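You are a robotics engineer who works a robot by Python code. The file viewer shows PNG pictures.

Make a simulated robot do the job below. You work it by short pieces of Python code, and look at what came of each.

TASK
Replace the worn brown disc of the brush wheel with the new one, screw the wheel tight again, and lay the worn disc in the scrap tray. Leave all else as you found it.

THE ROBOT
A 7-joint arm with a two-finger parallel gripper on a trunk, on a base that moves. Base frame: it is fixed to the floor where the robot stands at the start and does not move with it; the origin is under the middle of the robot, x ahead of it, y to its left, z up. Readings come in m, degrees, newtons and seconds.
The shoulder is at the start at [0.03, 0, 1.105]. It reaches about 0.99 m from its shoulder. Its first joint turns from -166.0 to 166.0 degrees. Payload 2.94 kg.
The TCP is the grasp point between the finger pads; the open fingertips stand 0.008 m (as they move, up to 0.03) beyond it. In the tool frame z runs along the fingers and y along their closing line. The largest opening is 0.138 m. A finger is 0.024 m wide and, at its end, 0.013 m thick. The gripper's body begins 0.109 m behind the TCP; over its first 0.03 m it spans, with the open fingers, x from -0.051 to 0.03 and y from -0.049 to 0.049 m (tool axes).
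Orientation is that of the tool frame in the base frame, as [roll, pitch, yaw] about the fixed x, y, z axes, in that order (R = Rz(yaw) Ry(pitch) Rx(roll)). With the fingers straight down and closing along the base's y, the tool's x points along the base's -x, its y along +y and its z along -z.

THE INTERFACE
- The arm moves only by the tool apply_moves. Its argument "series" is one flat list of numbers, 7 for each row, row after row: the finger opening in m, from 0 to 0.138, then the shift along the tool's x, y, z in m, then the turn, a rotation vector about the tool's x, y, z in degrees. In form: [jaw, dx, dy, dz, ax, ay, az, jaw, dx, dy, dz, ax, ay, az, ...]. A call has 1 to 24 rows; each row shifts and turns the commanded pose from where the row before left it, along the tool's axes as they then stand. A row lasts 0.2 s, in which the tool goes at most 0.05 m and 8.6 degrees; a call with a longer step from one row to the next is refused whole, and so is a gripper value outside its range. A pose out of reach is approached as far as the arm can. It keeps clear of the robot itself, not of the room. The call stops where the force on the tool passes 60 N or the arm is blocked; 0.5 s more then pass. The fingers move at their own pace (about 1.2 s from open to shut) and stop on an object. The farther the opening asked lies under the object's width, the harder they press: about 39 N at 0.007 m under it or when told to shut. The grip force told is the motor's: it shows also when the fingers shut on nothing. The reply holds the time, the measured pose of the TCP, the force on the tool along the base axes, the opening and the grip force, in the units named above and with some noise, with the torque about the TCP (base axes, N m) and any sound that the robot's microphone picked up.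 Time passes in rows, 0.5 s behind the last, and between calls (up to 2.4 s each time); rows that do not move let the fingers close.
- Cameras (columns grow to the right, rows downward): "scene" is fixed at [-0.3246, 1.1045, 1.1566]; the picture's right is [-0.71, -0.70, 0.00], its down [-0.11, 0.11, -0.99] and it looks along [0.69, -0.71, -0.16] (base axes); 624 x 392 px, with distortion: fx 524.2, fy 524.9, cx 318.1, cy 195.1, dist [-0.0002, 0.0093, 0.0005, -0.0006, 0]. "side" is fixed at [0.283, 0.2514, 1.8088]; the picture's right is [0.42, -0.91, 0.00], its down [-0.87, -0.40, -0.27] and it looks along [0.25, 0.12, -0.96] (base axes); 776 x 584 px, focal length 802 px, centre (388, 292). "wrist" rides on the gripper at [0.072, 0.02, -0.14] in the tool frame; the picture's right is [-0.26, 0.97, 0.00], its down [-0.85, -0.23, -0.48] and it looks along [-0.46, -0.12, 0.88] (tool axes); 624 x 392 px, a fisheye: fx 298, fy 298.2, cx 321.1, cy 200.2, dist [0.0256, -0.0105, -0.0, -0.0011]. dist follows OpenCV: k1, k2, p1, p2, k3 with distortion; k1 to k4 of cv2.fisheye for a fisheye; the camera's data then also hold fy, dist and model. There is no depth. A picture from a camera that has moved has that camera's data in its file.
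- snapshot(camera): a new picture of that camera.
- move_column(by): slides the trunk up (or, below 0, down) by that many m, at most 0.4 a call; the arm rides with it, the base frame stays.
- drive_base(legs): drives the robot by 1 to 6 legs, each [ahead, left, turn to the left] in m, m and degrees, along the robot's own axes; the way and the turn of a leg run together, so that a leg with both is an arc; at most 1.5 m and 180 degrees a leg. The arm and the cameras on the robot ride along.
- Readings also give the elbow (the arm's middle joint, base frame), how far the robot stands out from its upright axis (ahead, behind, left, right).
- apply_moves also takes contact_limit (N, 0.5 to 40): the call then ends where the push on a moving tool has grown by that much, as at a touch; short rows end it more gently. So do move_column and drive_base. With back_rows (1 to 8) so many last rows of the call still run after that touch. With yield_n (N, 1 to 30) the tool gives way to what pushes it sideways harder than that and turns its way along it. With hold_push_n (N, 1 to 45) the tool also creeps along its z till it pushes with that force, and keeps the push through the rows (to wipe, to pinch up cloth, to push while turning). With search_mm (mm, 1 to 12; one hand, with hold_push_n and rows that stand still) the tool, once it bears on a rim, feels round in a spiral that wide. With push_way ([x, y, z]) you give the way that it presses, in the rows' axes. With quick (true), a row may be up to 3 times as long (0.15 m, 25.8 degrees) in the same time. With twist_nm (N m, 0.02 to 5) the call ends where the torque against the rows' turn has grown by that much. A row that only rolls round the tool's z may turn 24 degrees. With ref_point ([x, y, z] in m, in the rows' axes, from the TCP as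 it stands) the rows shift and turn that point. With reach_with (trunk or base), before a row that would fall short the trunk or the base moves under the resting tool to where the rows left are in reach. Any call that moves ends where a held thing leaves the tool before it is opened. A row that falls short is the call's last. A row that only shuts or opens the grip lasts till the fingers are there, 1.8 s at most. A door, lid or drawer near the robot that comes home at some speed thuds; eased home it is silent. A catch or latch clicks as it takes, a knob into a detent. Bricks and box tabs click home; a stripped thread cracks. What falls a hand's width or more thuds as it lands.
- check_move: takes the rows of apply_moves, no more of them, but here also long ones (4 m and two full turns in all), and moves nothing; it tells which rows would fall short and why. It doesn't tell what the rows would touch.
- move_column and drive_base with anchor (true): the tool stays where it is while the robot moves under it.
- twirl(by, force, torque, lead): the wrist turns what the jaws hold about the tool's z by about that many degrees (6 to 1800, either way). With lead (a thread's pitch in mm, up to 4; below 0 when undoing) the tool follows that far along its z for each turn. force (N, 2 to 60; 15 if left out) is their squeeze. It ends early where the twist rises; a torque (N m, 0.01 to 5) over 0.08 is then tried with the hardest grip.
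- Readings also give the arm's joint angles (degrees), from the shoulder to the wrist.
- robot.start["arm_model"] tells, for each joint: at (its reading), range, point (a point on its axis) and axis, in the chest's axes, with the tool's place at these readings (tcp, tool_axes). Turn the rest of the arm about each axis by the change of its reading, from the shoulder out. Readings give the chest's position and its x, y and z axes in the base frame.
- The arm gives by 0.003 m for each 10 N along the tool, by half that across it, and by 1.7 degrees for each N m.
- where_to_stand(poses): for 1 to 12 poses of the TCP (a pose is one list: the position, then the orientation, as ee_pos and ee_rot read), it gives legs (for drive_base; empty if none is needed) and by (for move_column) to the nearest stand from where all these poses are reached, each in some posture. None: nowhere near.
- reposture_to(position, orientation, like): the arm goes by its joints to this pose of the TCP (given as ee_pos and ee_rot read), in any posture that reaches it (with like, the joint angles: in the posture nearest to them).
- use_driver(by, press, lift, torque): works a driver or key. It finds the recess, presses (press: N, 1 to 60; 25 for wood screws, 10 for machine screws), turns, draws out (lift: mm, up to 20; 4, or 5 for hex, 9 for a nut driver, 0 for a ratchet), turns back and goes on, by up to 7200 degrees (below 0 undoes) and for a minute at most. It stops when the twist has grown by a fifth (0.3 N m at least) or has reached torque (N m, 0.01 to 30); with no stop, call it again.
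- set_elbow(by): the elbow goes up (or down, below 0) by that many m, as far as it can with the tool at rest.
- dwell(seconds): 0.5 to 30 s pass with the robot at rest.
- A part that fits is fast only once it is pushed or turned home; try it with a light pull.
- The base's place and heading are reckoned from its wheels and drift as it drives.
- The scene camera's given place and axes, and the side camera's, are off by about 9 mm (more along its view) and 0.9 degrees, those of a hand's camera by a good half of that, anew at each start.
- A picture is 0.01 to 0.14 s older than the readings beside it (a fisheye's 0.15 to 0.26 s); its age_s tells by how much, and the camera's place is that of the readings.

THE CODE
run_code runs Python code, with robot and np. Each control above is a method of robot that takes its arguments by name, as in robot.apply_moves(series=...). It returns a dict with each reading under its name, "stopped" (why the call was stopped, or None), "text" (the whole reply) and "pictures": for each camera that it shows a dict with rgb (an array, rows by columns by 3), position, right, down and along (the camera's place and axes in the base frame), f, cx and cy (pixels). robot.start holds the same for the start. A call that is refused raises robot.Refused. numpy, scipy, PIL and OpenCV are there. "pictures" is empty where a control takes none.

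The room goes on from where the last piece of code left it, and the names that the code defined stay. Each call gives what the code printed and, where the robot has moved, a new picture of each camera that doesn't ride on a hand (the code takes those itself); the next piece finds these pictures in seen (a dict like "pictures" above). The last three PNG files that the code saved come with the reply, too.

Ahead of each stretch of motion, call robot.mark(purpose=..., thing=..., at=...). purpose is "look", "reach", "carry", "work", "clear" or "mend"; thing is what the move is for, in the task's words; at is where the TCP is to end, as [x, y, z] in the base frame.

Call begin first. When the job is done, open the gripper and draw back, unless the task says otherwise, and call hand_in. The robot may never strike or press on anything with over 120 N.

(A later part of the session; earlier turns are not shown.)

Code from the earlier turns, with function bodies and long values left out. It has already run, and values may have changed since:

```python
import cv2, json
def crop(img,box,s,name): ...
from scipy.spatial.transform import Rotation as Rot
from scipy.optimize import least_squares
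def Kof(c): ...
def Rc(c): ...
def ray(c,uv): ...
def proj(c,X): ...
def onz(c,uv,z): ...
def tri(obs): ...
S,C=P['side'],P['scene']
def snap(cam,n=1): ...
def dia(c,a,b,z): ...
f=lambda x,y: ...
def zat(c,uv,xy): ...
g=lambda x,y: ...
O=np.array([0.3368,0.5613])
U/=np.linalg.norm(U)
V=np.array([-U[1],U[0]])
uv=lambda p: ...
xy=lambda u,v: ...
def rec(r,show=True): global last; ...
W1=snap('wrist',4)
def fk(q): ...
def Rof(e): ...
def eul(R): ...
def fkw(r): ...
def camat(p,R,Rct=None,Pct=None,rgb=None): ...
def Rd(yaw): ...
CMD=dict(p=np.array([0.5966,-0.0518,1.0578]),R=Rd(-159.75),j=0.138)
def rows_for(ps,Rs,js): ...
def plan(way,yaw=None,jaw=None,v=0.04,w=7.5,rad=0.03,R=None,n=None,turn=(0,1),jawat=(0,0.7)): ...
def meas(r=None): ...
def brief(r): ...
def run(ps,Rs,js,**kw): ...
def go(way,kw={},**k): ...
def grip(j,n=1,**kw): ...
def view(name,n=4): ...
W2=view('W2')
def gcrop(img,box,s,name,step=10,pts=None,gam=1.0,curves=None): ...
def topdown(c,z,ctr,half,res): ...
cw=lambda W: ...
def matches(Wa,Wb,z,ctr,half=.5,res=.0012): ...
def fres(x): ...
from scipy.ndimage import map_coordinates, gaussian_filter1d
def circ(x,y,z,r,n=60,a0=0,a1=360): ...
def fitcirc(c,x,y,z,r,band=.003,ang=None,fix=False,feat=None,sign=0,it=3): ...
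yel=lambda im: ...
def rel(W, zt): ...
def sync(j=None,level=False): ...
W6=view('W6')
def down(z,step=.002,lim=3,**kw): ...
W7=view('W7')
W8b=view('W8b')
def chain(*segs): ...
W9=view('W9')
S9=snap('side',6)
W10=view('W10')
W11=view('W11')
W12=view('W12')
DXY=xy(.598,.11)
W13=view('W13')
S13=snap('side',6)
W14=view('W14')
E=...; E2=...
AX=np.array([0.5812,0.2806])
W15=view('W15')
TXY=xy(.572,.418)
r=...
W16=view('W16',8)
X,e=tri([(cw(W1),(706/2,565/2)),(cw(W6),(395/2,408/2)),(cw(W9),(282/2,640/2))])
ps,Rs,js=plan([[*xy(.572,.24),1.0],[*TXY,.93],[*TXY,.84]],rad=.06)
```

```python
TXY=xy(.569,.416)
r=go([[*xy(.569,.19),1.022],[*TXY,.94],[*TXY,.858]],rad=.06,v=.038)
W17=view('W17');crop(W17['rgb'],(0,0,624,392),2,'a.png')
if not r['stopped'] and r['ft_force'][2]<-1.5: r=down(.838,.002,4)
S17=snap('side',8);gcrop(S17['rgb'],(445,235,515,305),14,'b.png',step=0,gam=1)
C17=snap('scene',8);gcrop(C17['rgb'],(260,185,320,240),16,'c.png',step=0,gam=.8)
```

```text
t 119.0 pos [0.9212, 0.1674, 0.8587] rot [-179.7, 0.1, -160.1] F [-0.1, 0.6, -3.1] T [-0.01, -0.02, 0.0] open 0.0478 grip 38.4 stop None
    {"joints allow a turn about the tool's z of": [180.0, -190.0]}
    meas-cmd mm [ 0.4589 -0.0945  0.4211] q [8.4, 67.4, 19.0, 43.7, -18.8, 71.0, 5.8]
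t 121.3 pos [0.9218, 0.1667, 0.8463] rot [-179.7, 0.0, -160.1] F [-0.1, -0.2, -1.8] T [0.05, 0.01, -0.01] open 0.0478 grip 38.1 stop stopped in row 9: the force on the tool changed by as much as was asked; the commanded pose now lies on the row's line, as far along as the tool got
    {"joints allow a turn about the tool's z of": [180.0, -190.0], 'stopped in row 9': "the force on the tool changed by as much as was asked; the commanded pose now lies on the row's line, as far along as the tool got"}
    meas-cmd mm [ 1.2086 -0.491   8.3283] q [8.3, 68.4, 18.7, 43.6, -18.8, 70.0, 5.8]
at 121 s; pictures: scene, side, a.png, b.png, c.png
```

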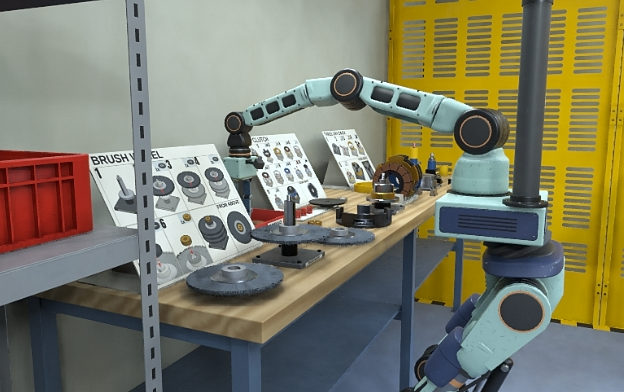

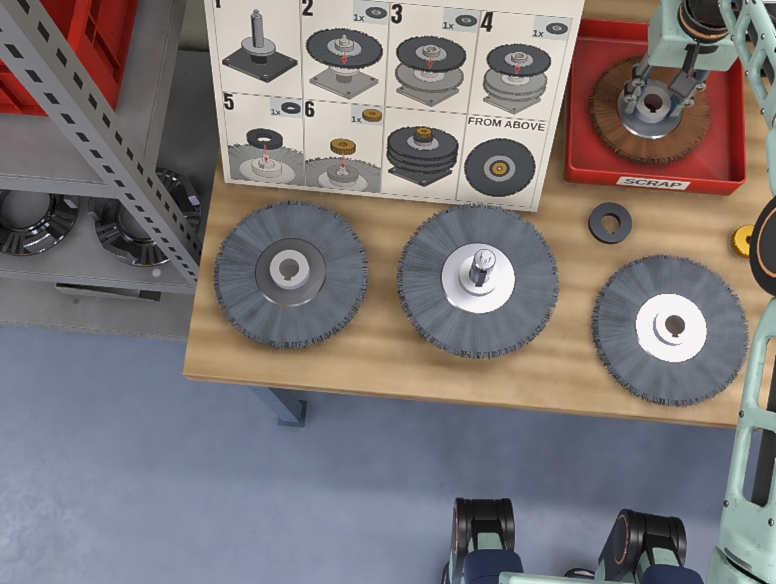

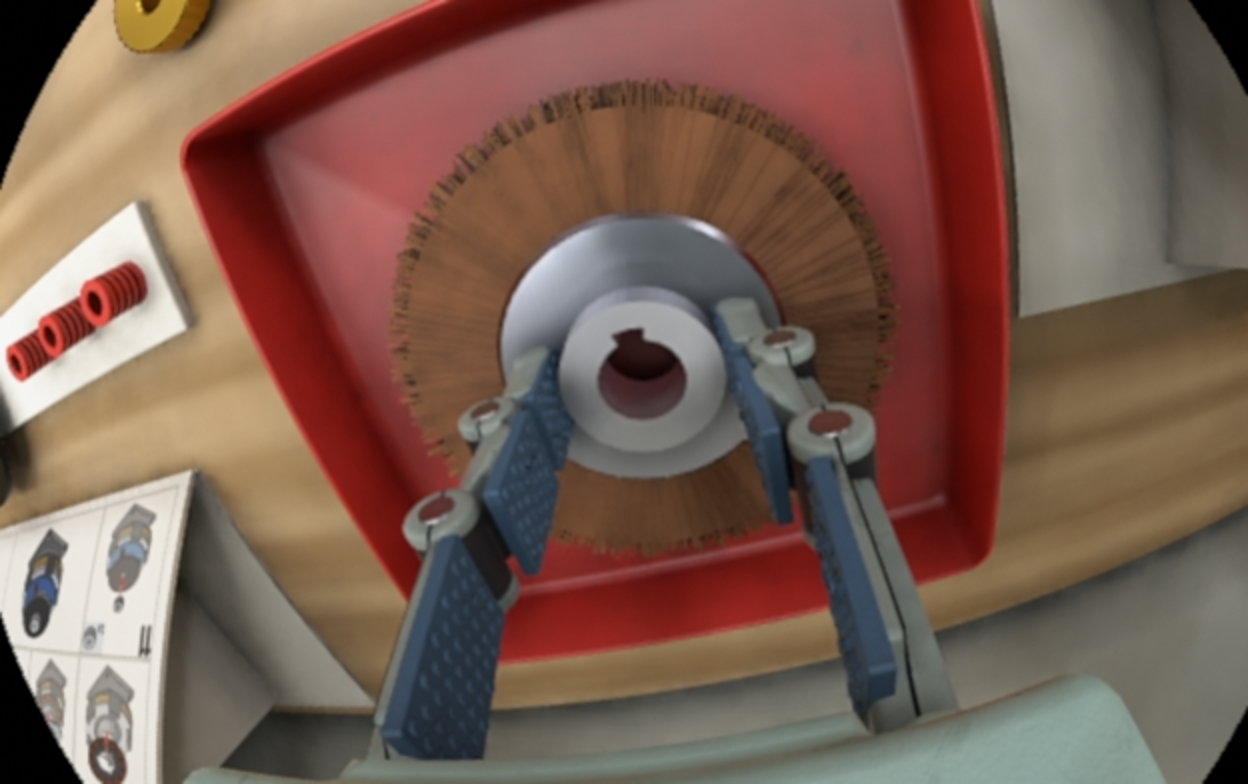

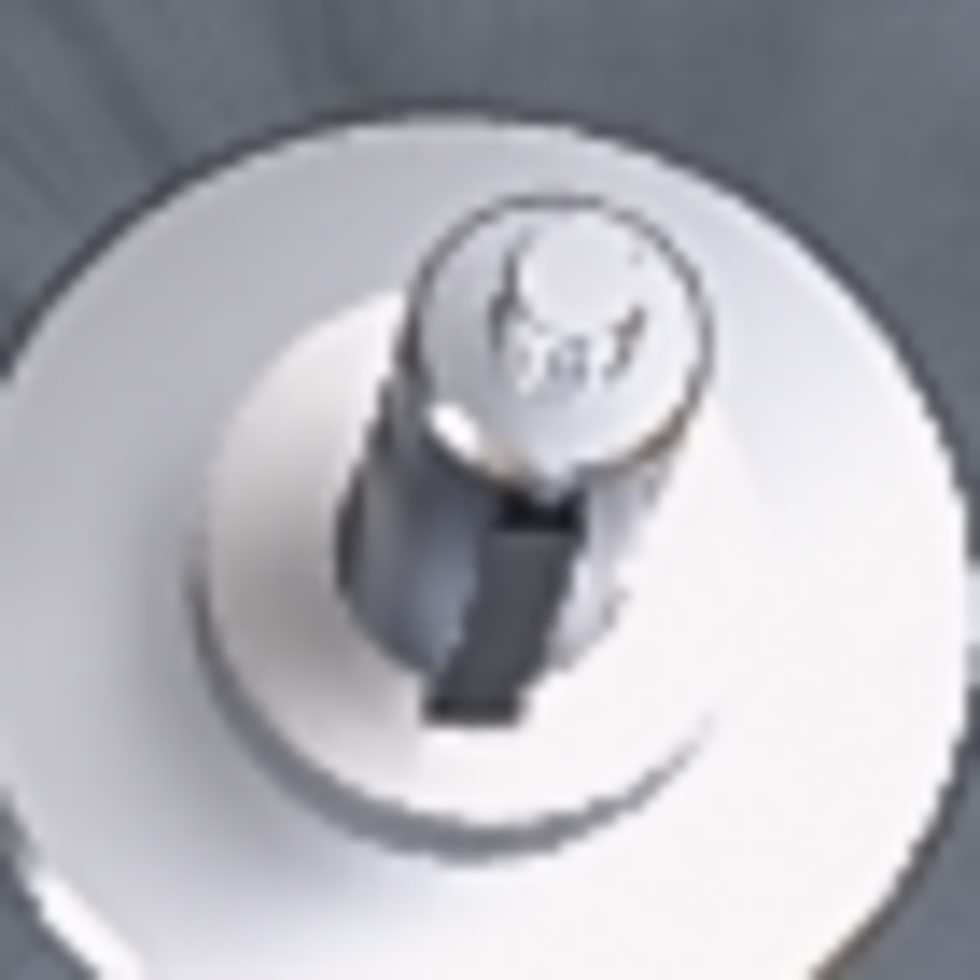

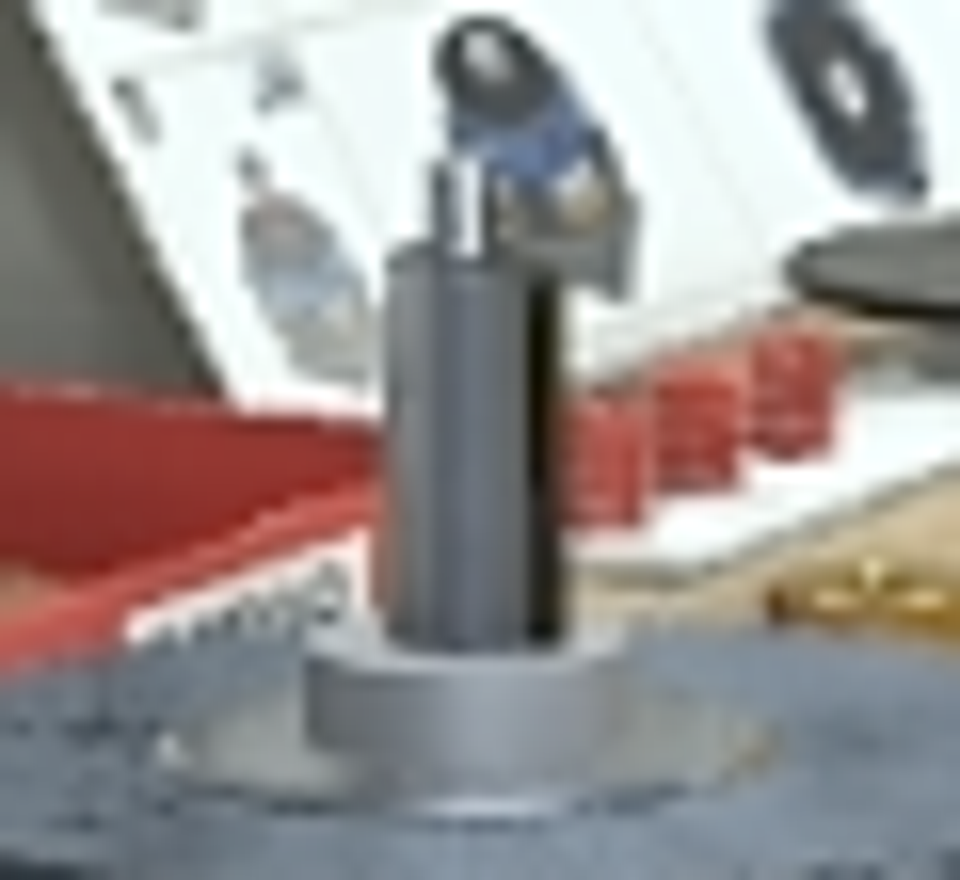

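```python
def keyang(c,x,y,z,a0=200,rr=(.0137,.0152),span=40):
    img=c['rgb'].astype(float).mean(2);a=np.arange(a0-span,a0+span,.25);pr=0
    for r_ in np.linspace(*rr,5):
        u=proj(c,np.c_[x+r_*np.cos(np.radians(a)),y+r_*np.sin(np.radians(a)),np.full(len(a),z)])
        pr=pr+map_coordinates(img,[u[:,1],u[:,0]],order=3)/5
    d=gaussian_filter1d(pr,8,order=1);e1,e2=a[np.argmin(d)],a[np.argmax(d)]
    return (e1+e2)/2,abs(e2-e1)
dz=.0084
a,e,E=fitcirc(S17,.5094,.4942,.8477,.024);print('new side',a,e,keyang(S17,*a[:2],.8477));NS=a
p=onz(S17,(675,325),.8246+dz);a,e,E=fitcirc(S17,*p,.0125,ang=np.arange(-130,170,4));print('top on bench, side',a,e,keyang(S17,*a[:2],p[2]))
p=onz(S9,(484,260),.935+dz);a,e,E=fitcirc(S9,*p,.024);print('top on shaft, side',a,e,keyang(S9,*a[:2],p[2]))
for n,W,z in(('W10',W10,.935),('W11',W11,.935),('W13',W13,W13['cmd']['p'][2]-.018),('W17',W17,.858-.018)):
    a,e,E=fitcirc(cw(W),*W['cmd']['p'][:2],z,.024,ang=np.r_[150:260:3,-40:70:3]);print(n,a,keyang(cw(W),*a[:2],z))
for n,W in(('W7',W7),('W8b',W8b)):
    a,e,E=fitcirc(cw(W),*W['cmd']['p'][:2],.945,.028,ang=np.r_[150:260:3,-40:70:3]);print(n,a,keyang(cw(W),*a[:2],.945))
for W in(W2,W12,W16):
    for z in(.836,.84):
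        p=onz(cw(W),(516 if W is W2 else 515,81 if W is W2 else 83),z);a,e,E=fitcirc(cw(W),*p,.024);print(z,a,e,keyang(cw(W),*a[:2],z))
print('post',[ (np.round(X,3),uv(X),e) for X,e in [tri([(S,(158,185)),(C,(150,232))])]])
print('post line',[(z,uv(onz(S,q,z))) for q,z in [((200,262),.35),((150,175),1.0),((100,85),1.2),((50,0),1.3)]])
```

```text
new side [0.5084 0.4937 0.0242] 0.13 (np.float64(199.75), np.float64(32.5))
top on bench, side [0.6486 0.0259 0.0124] 0.12 (np.float64(199.75), np.float64(30.0))
top on shaft, side [0.587  0.2726 0.0242] 0.11 (np.float64(199.5), np.float64(30.0))
W10 [0.5819 0.2813 0.024 ] (np.float64(200.5), np.float64(32.0))
W11 [0.5822 0.281  0.0243] (np.float64(200.375), np.float64(31.75))
W13 [0.6436 0.036  0.0243] (np.float64(200.25), np.float64(32.0))
W17 [0.923  0.1675 0.0244] (np.float64(200.0), np.float64(32.5))
W7 [0.5818 0.2809 0.0282] (np.float64(209.875), np.float64(12.25))
W8b [0.5818 0.2808 0.0281] (np.float64(200.125), np.float64(32.75))
0.836 [0.5006 0.5078 0.0248] 0.08 (np.float64(199.625), np.float64(29.75))
0.84 [0.5007 0.5049 0.0245] 0.08 (np.float64(199.625), np.float64(29.75))
0.836 [0.5007 0.5065 0.0247] 0.08 (np.float64(200.125), np.float64(29.75))
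0.84 [0.5008 0.5036 0.0244] 0.07 (np.float64(200.25), np.float64(30.0))
0.836 [0.5007 0.5085 0.0249] 0.07 (np.float64(199.875), np.float64(29.75))
0.84 [0.5008 0.5057 0.0246] 0.08 (np.float64(199.875), np.float64(29.75))
post [(array([0.517, 0.661, 0.944]), array([-0.0324,  0.203 ]), [array([-3.7, -6.2]), array([4.3, 1.9])])]
post line [(0.35, array([-0.1267,  0.287 ])), (1.0, array([-0.0182,  0.184 ])), (1.2, array([-0.0027,  0.1785])), (1.3, array([-0.0071,  0.1897]))]
at 121 s; pictures: none, as the robot has not moved
```

```python
robot.mark(purpose='clear',thing='worn brown disc',at=[*TXY,0.92])
grip(0.062)
NXY=np.array([0.5022,0.502])
robot.mark(purpose='reach',thing='new disc',at=[*NXY,0.86])
ps,Rs,js=plan([[*TXY,0.94],[*xy(.54,.18),1.008],[*xy(.347,.135),1.015],[*NXY,0.99],[*NXY,0.89]],rad=.05,v=.046);print(len(ps))
r=run(ps+ps[-1:],Rs+Rs[-1:],js+js[-1:])
W18=view('W18')
for zt in (.838,.840,.842,.844):
    a,e,E=fitcirc(cw(W18),*NXY,zt-.015,.0443,ang=np.arange(100,290,3));
    a2,e2,E2=fitcirc(cw(W18),*NXY,zt,.024,band=.004);print(zt,'flange',a,e,'hub',a2,e2,keyang(cw(W18),*a2[:2],zt))
u18=proj(cw(W18),[*a2[:2],zt])
for W,q in((W2,[0.5007,0.5049,.84]),(W12,[0.5008,0.5036,.84])): print(tri([(cw(W18),u18),(cw(W),proj(cw(W),q))]))
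gcrop(W18['rgb'],(250,90,400,230),7,'a.png',step=0,curves=[proj(cw(W18),E),proj(cw(W18),E2)],gam=1)
C18=snap('scene',6);gcrop(C18['rgb'],(195,225,275,300),13,'c.png',step=10,gam=.8)
```

```text
t 121.8 pos [0.9219, 0.1668, 0.8465] rot [-179.8, 0.1, -160.1] F [0.7, -0.4, -0.7] T [-0.02, 0.03, 0.0] open 0.0621 grip 0.1 stop None
    {'mean force': [0.35, 0.41, -0.89], "joints allow a turn about the tool's z of": [180.0, -190.0]}
    meas-cmd mm [ 1.081  -0.5966 -0.0895] q [8.3, 68.5, 18.7, 43.5, -18.8, 70.1, 5.7]
21
t 126.6 pos [0.5005, 0.5007, 0.8881] rot [-179.7, 0.0, -160.0] F [0.4, 0.2, -0.2] T [-0.02, 0.06, 0.01] open 0.0621 grip 0.0 stop None
    {"joints allow a turn about the tool's z of": [150.0, -250.0]}
    meas-cmd mm [-1.4474 -1.1405 -1.7215] q [-31.5, 50.1, 26.5, 76.3, -23.8, 59.2, 62.4]
0.838 flange [0.5051 0.5032 0.0457] 0.07 hub [0.5049 0.5035 0.025 ] 0.06 (np.float64(200.0), np.float64(32.0))
0.84 flange [0.5044 0.5032 0.0452] 0.07 hub [0.5041 0.5034 0.0247] 0.06 (np.float64(200.125), np.float64(31.75))
0.842 flange [0.5036 0.5031 0.0448] 0.07 hub [0.5032 0.5033 0.0244] 0.05 (np.float64(200.0), np.float64(31.5))
0.844 flange [0.5028 0.503  0.0443] 0.08 hub [0.5024 0.5033 0.0242] 0.06 (np.float64(200.0), np.float64(31.5))
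(array([0.5016, 0.5028, 0.8439]), [array([-0.6, -1.3]), array([0.3, 0.7])])
(array([0.5018, 0.5027, 0.8426]), [array([-0.8, -1.7]), array([0.4, 1. ])])
at 127 s; pictures: scene, side, a.png, c.png
```

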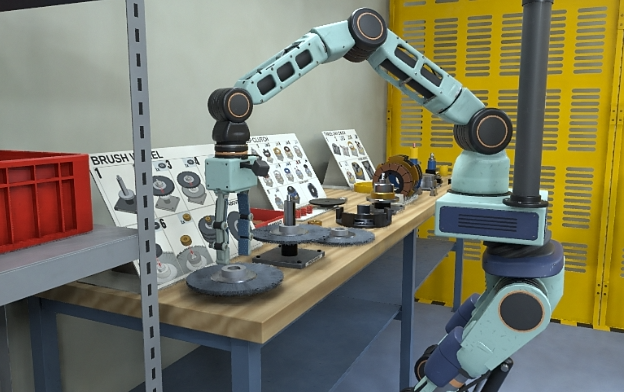

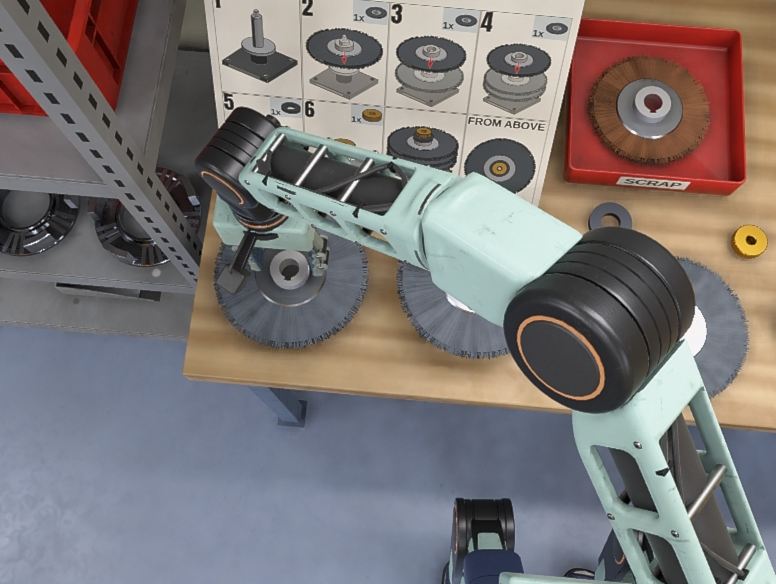

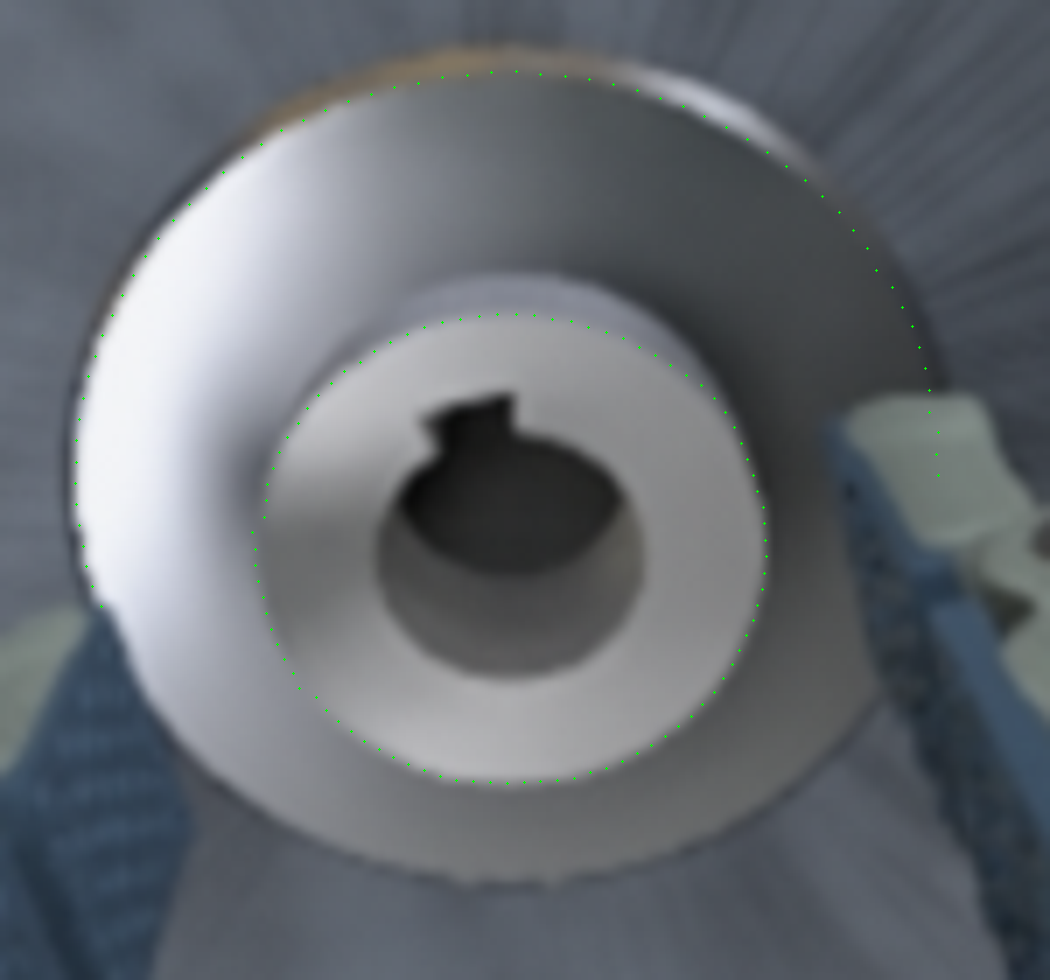

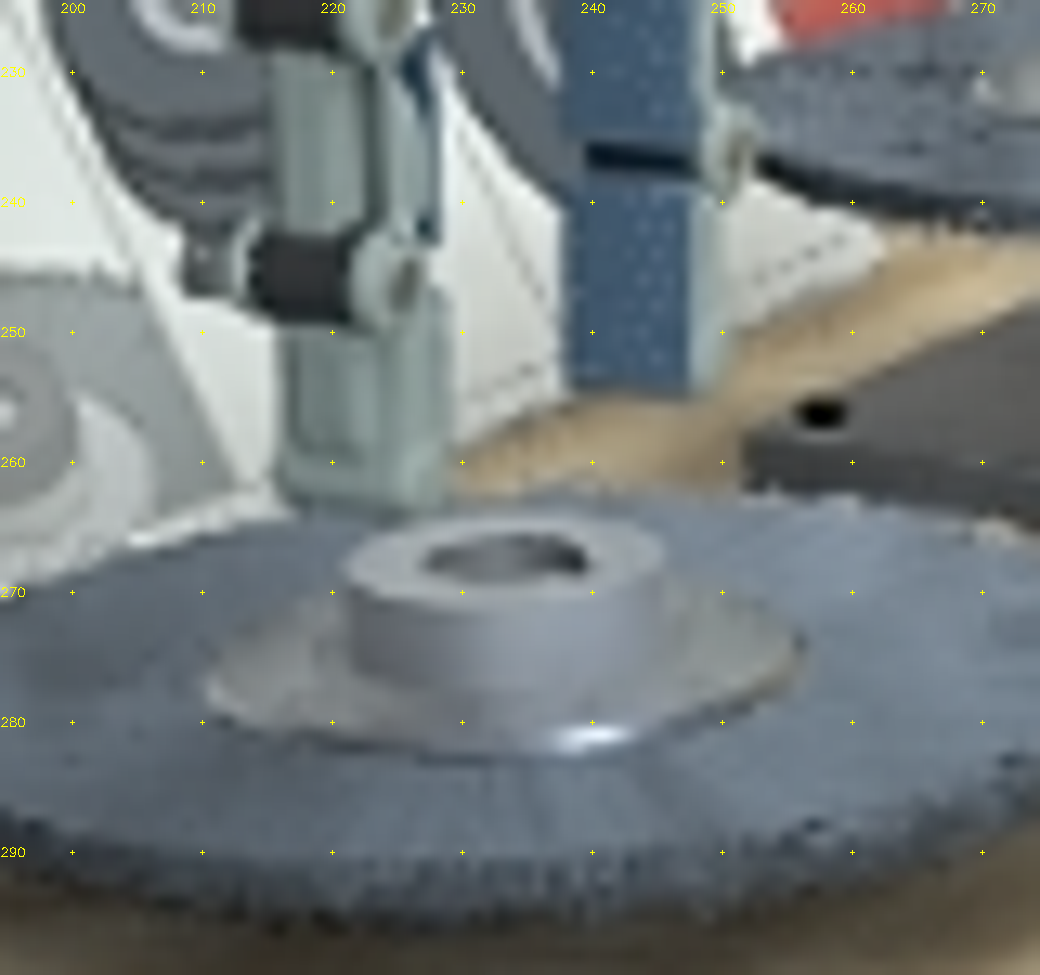

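```python
NXY=np.array([0.5023,0.5032])
r=go([[*NXY,0.862]],v=.014)
r=grip(0.040)
W19=view('W19')
HA=np.r_[150:260:3,-40:70:3]
def inhand(W,dz=.018,r0=.024):
    c=cw(W);p=W['cmd']['p'];a,e,E=fitcirc(c,*p[:2],p[2]-dz,r0,ang=HA)
    return np.round((a-[*p[:2],0])*1000,2),e,keyang(c,*a[:2],p[2]-dz)
print(inhand(W19),inhand(W12),inhand(W16))
AX=np.array([0.5822,0.2813])
robot.mark(purpose='carry',thing='new disc',at=[*AX,0.926])
if abs(r['opening']-.048)<.003 and abs(r['ft_force'][2])<5:
    ps,Rs,js=plan([[*NXY,1.03],[*AX,1.03],[*AX,1.022]],rad=.05,v=.034);print(len(ps))
    r=run(ps+ps[-1:],Rs+Rs[-1:],js+js[-1:])
W20=view('W20',8);print(inhand(W20));S20=snap('side',8);C20=snap('scene',8)
crop(W20['rgb'],(0,0,624,392),2,'a.png')
gcrop(C20['rgb'],(240,150,340,250),10,'c.png',step=0,gam=.7)
```

```text
t 127.9 pos [0.501, 0.502, 0.8589] rot [-179.7, 0.1, -160.1] F [0.7, 0.3, 0.0] T [0.0, -0.01, -0.02] open 0.0621 grip 0.1 stop None
    {"joints allow a turn about the tool's z of": [150.0, -250.0]}
    meas-cmd mm [-1.4241 -1.1647 -2.5085] q [-32.1, 52.6, 25.5, 76.5, -24.4, 56.5, 62.8]
t 129.0 pos [0.501, 0.5024, 0.8588] rot [-179.7, 0.1, -160.1] F [-0.9, 0.2, 0.0] T [0.05, 0.03, -0.01] open 0.0479 grip 38.6 stop None
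    {'mean force': [-0.02, 0.23, 0.16], "joints allow a turn about the tool's z of": [150.0, -250.0]}
    meas-cmd mm [-1.4241 -0.9647 -2.5585] q [-32.1, 52.6, 25.5, 76.5, -24.4, 56.5, 62.8]
(array([-0.12, -0.17, 24.16]), 0.04, (np.float64(200.375), np.float64(31.25))) (array([ 0.29, -0.15, 24.33]), 0.04, (np.float64(200.25), np.float64(32.0))) (array([ 1.79,  0.29, 24.44]), 0.04, (np.float64(200.125), np.float64(33.75)))
14
t 132.4 pos [0.5816, 0.2803, 1.0189] rot [-179.7, 0.1, -160.1] F [0.0, 0.1, -3.1] T [0.04, 0.0, -0.03] open 0.0479 grip 38.5 stop None
    {"joints allow a turn about the tool's z of": [140.0, -250.0]}
    meas-cmd mm [-0.2762 -1.6097 -3.1179] q [-1.7, 18.6, 30.4, 104.2, -11.0, 60.2, 36.7]
(array([-0.11, -0.19, 24.17]), 0.04, (np.float64(200.5), np.float64(32.0)))
at 132 s; pictures: scene, side, a.png, c.png
```

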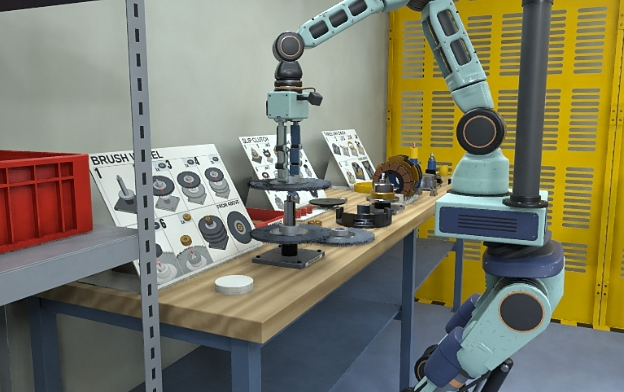

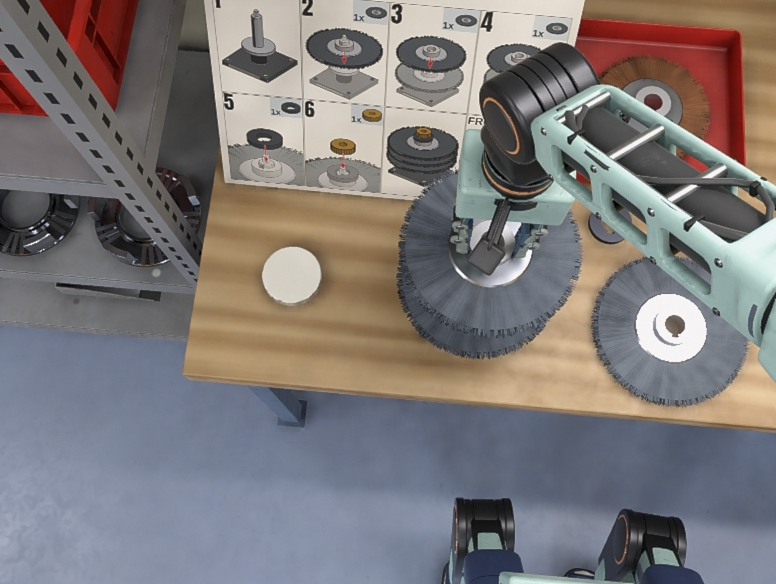

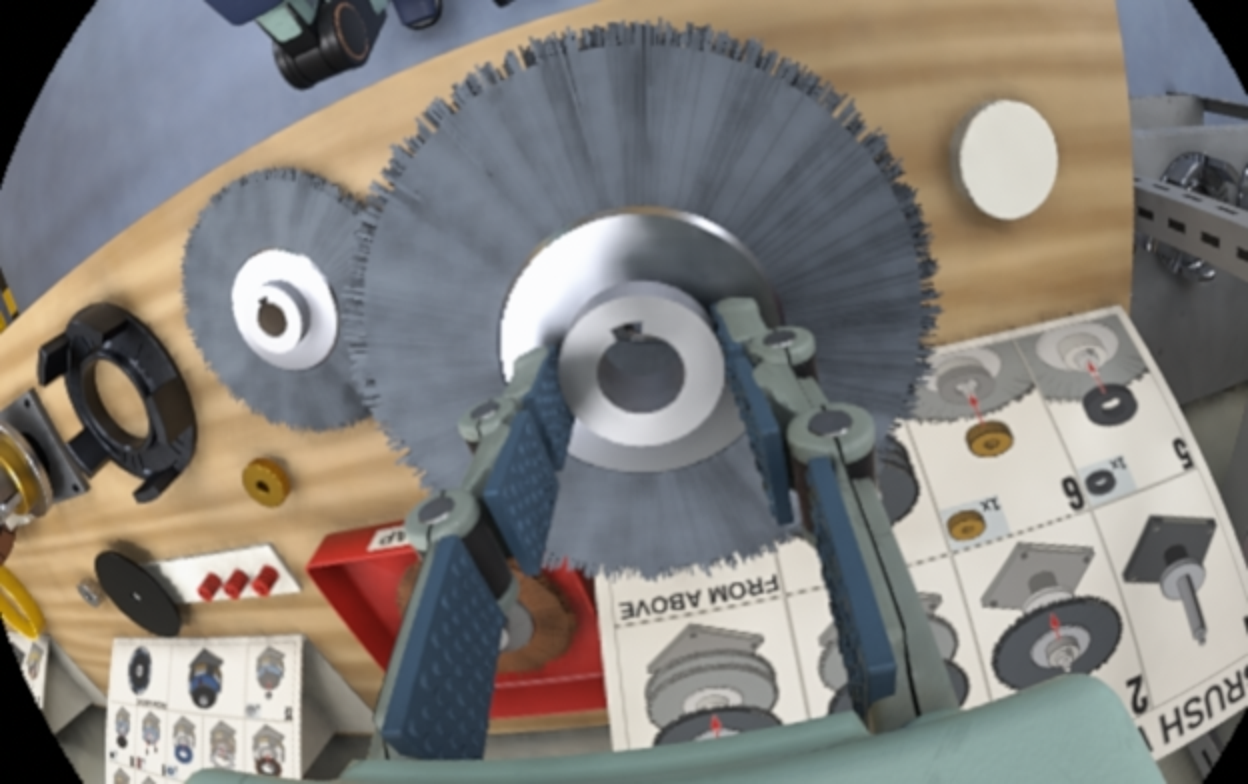

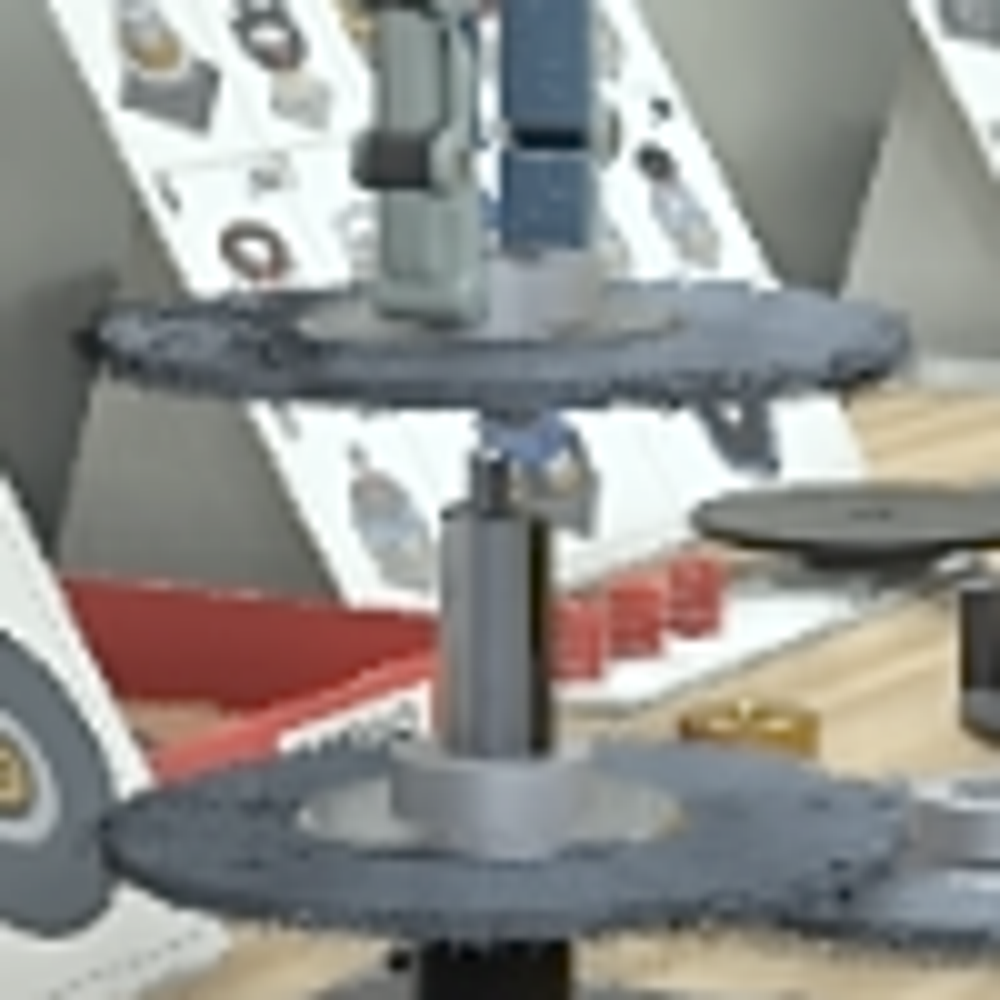

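```python
Xa,_=tri([(S,(257,12)),(C,(118.5,175.5))]);print('board pt',uv(Xa),Xa[2])
slope=(Xa[2]-.807)/(uv(Xa)[1]-.265);print('slope',slope)
def depthpts(c,px):
    d=ray(c,px);o=c['position'];X=onz(c,px,.81)
    n=np.r_[-slope*V,1.];X0=np.r_[xy(0,.263),.80];t=((X0-o)@n)/(d@n);B=o+d*t[:,None]
    ub=(B[:,:2]-O)@U;onb=(t>0)&(ub>0)&(ub<.43)&(B[:,2]>.805)&(B[:,2]<1.08)
    X[onb]=B[onb];vv=(X[:,:2]-O)@V;uu=(X[:,:2]-O)@U
    return X,(vv>-.005)&(vv<.7)&(uu>-.015)&(uu<1.3)&(d[:,2]<0)
def register(Wr,Wc,hole=((321,150),(155,150))):
    g0=cv2.cvtColor(Wr['rgb'],cv2.COLOR_RGB2GRAY).astype(np.float32);g1=cv2.cvtColor(Wc['rgb'],cv2.COLOR_RGB2GRAY).astype(np.float32)
    nz=lambda g:np.clip(128+150*(g/(cv2.GaussianBlur(g,(0,0),6)+5)-1),0,255).astype(np.uint8)
    g0,g1=nz(g0),nz(g1)
    m=np.zeros(g0.shape,np.uint8);cv2.circle(m,(321,200),315,255,-1);cv2.ellipse(m,hole[0],hole[1],0,0,360,0,-1)
    for poly in([(165,392),(180,250),(210,190),(290,160),(285,250),(245,392)],[(355,135),(440,135),(475,200),(500,392),(420,392),(375,250)],[(60,392),(90,372),(420,345),(540,325),(580,345),(600,392)]): cv2.fillPoly(m,[np.array(poly)],0)
    p0=cv2.goodFeaturesToTrack(g0,400,.02,5,mask=m)
    p1,st,er=cv2.calcOpticalFlowPyrLK(g0,g1,p0,None,winSize=(13,13),maxLevel=2,criteria=(3,50,.001))
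    p0=p0.reshape(-1,2).astype(float);p1=p1.reshape(-1,2).astype(float)
    X,ok=depthpts(cw(Wr),p0);ok&=(st.ravel()==1)&(er.ravel()<9)
    p,R=Wr['cmd']['p'],Wr['cmd']['R']
    s=least_squares(lambda x:(proj(camat(p+x[:3],Rot.from_rotvec(x[3:]).as_matrix()@R),X[ok])-p1[ok]).ravel(),np.zeros(6),loss='cauchy',f_scale=.2,x_scale=.001)
    print('  n',ok.sum(),'res',np.median(np.abs(s.fun)).round(3),'shift mm',s.x[:3]*1000,'rot',np.degrees(s.x[3:]))
    return s.x
a=register(W12,W16);b=register(W12,W20);c=register(W16,W20)
print('hub vs top-disc ref',b[:2]*1000+inhand(W20)[0][:2]-inhand(W12)[0][:2],'vs brown ref',c[:2]*1000+inhand(W20)[0][:2]-inhand(W16)[0][:2])
```

```text
board pt [0.075  0.3847] 1.0255943902309295
slope 1.8266431225818323
  n 299 res 0.052 shift mm [-0.555  -0.789  -2.3652] rot [-0.0137  0.0341  0.0083]
  n 269 res 0.037 shift mm [-0.2829 -1.2016 -2.9023] rot [-0.153  -0.1314  0.0525]
  n 272 res 0.038 shift mm [ 0.291  -0.3543 -0.5601] rot [-0.1411 -0.1632  0.0392]
hub vs top-disc ref [-0.6829 -1.2416] vs brown ref [-1.609  -0.8343]
at 132 s; pictures: none, as the robot has not moved
```

```python
def resync(Wr,x): CMD.update(p=Wr['cmd']['p']+x[:3],R=Rot.from_rotvec(x[3:]).as_matrix()@Wr['cmd']['R'])
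resync(W12,b)
AX=np.array([0.5820,0.2811])
r=go([[*AX,1.005],[*AX,0.992]],yaw=-160,v=.012,rad=.005)
def slide(zs,lim):
    p=CMD['p'].copy();ps=[np.r_[p[:2],z] for z in zs]
    r=run(ps,[CMD['R']]*len(ps),[CMD['j']]*len(ps),contact_limit=lim)
    if r['stopped']: CMD['p']=np.r_[p[:2],meas()[0][2]]
    return r
r=slide(np.r_[np.arange(.9895,.977,-.0025),np.arange(.972,.931,-.005),np.arange(.930,.919,-.002)],7)
W21=view('W21');print(inhand(W21))
gcrop(W21['rgb'],(240,110,410,270),6,'a.png',step=0)
C21=snap('scene',6);gcrop(C21['rgb'],(240,160,340,260),10,'c.png',step=0,gam=.7)
```

```text
t 133.5 pos [0.5822, 0.2815, 0.9923] rot [-179.7, 0.1, -160.1] F [0.0, -0.1, -4.2] T [0.0, 0.02, -0.01] open 0.0479 grip 38.2 stop None
    {"joints allow a turn about the tool's z of": [150.0, -250.0]}
    meas-cmd mm [ 0.8005 -0.0668  0.2674] q [-2.6, 20.9, 29.6, 105.9, -12.5, 56.5, 37.9]
t 138.1 pos [0.5817, 0.2825, 0.9285] rot [-179.9, -0.2, -160.0] F [-0.2, -0.7, -2.6] T [0.01, 0.0, 0.0] open 0.0479 grip 38.2 stop stopped in row 21: the force on the tool changed by as much as was asked; the commanded pose now lies on the row's line, as far along as the tool got
    {"joints allow a turn about the tool's z of": [200.0, -250.0], 'stopped in row 21': "the force on the tool changed by as much as was asked; the commanded pose now lies on the row's line, as far along as the tool got"}
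    meas-cmd mm [0.0144 0.6301 8.0915] q [-4.9, 26.6, 27.0, 109.8, -16.0, 47.3, 40.7]
(array([-0.18, -0.15, 24.17]), 0.09, (np.float64(202.75), np.float64(33.5)))
at 138 s; pictures: scene, side, a.png, c.png
```

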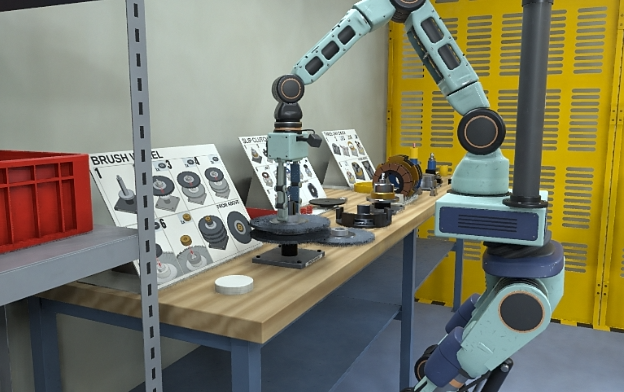

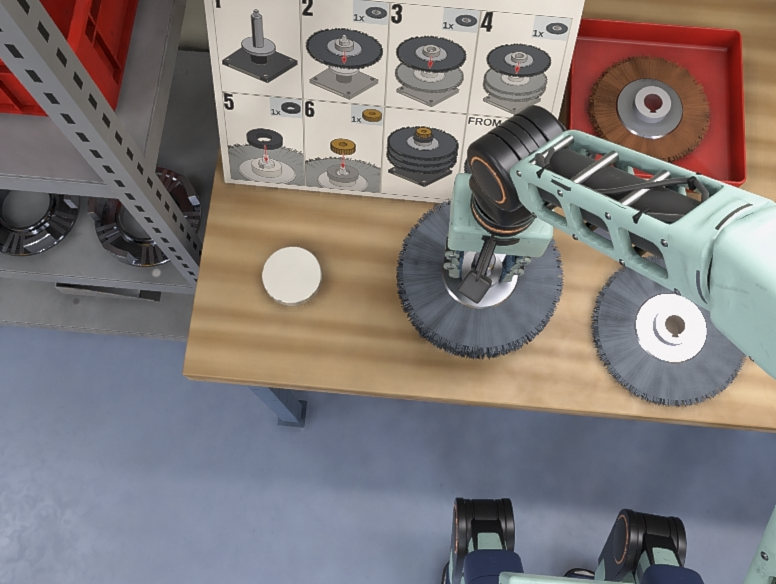

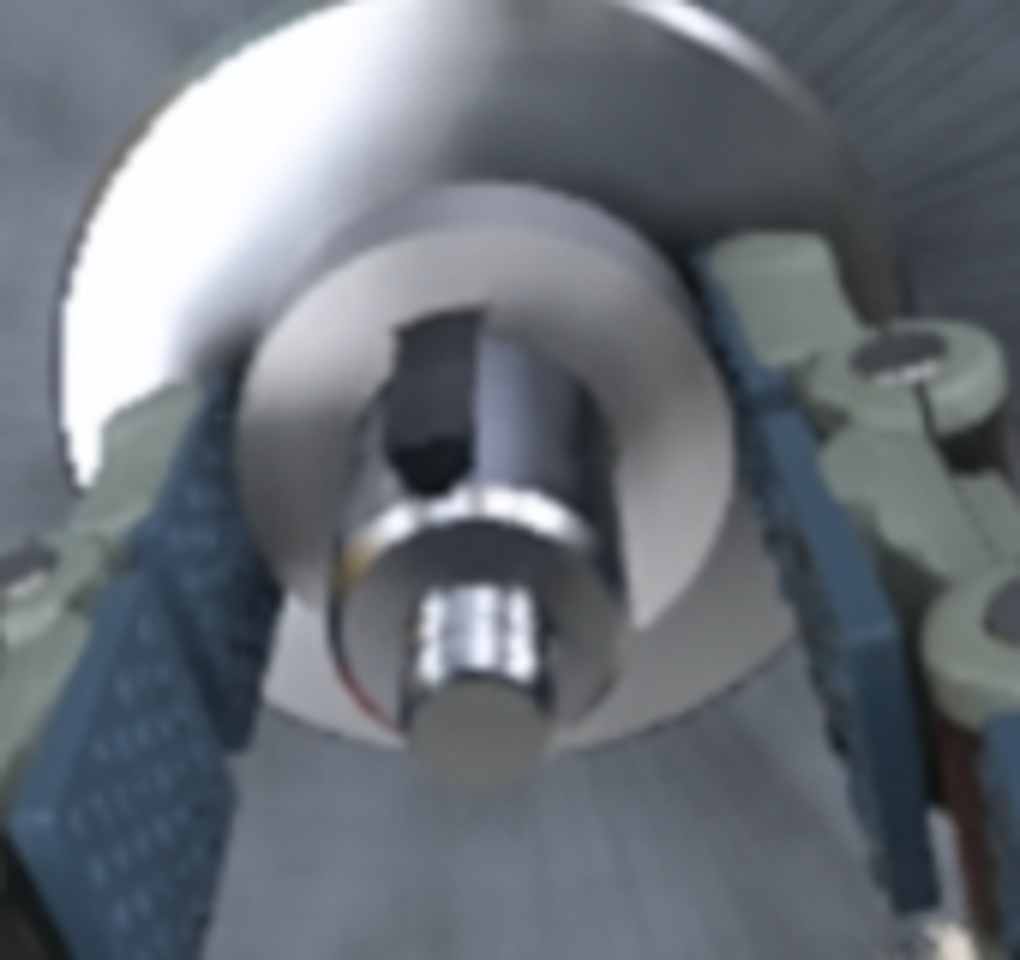

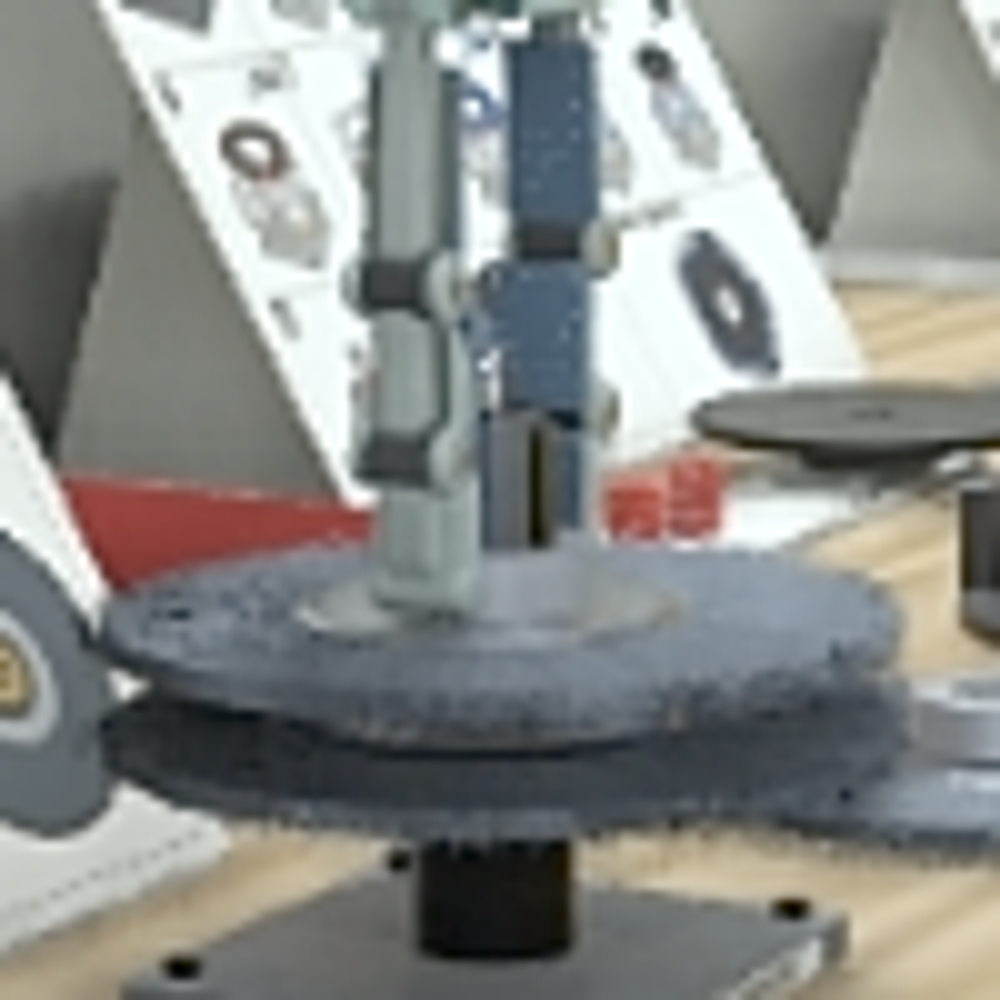

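```python
def settle(t): ps,Rs,js=t; return ps+ps[-1:],Rs+Rs[-1:],js+js[-1:]
robot.mark(purpose='clear',thing='new disc',at=[*AX,1.01])
grip(0.062)
robot.mark(purpose='reach',thing='top disc of the brush wheel',at=[*DXY,0.843])
r=run(*settle(plan([[*AX,1.015],[*xy(.47,.123),1.005],[*DXY,0.93],[*DXY,0.87]],rad=.022)))
W22=view('W22')
for zt in (.823,.825,.827):
    a,e,E=fitcirc(cw(W22),*DXY,zt-.015,.0443,ang=np.arange(100,290,3));
    a2,e2,E2=fitcirc(cw(W22),*DXY,zt,.024,band=.004);print(zt,'flange',a,e,'hub',a2,e2,keyang(cw(W22),*a2[:2],zt))
print(DXY)
gcrop(W22['rgb'],(250,90,400,230),7,'a.png',step=0,curves=[proj(cw(W22),E),proj(cw(W22),E2)],gam=1)
```

```text
t 138.7 pos [0.5819, 0.2826, 0.9286] rot [-179.9, -0.2, -160.0] F [-0.4, -0.1, 0.6] T [-0.01, -0.01, -0.02] open 0.0625 grip 0.1 stop None
    {'mean force': [-0.03, -0.04, -1.11], "joints allow a turn about the tool's z of": [200.0, -250.0]}
    meas-cmd mm [ 0.5695  0.217  -0.0664] q [-4.9, 26.7, 26.9, 109.7, -16.1, 47.4, 40.7]
t 141.7 pos [0.6434, 0.0378, 0.8683] rot [-179.9, -0.2, -160.0] F [0.7, 0.4, -0.1] T [-0.02, -0.01, 0.01] open 0.0625 grip 0.0 stop None
    {"joints allow a turn about the tool's z of": [240.0, -220.0]}
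    meas-cmd mm [ 0.5327  0.8786 -1.7992] q [21.6, 23.9, 16.8, 126.0, -12.9, 31.8, 5.1]
0.823 flange [0.6447 0.034  0.0446] 0.09 hub [0.6442 0.0343 0.0242] 0.1 (np.float64(200.375), np.float64(31.25))
0.825 flange [0.6439 0.034  0.0441] 0.08 hub [0.6434 0.0342 0.024 ] 0.11 (np.float64(200.375), np.float64(31.25))
0.827 flange [0.6433 0.0341 0.0439] 0.11 hub [0.6426 0.0342 0.0237] 0.11 (np.float64(200.375), np.float64(31.25))
[0.6432 0.0361]
at 142 s; pictures: scene, side, a.png
```

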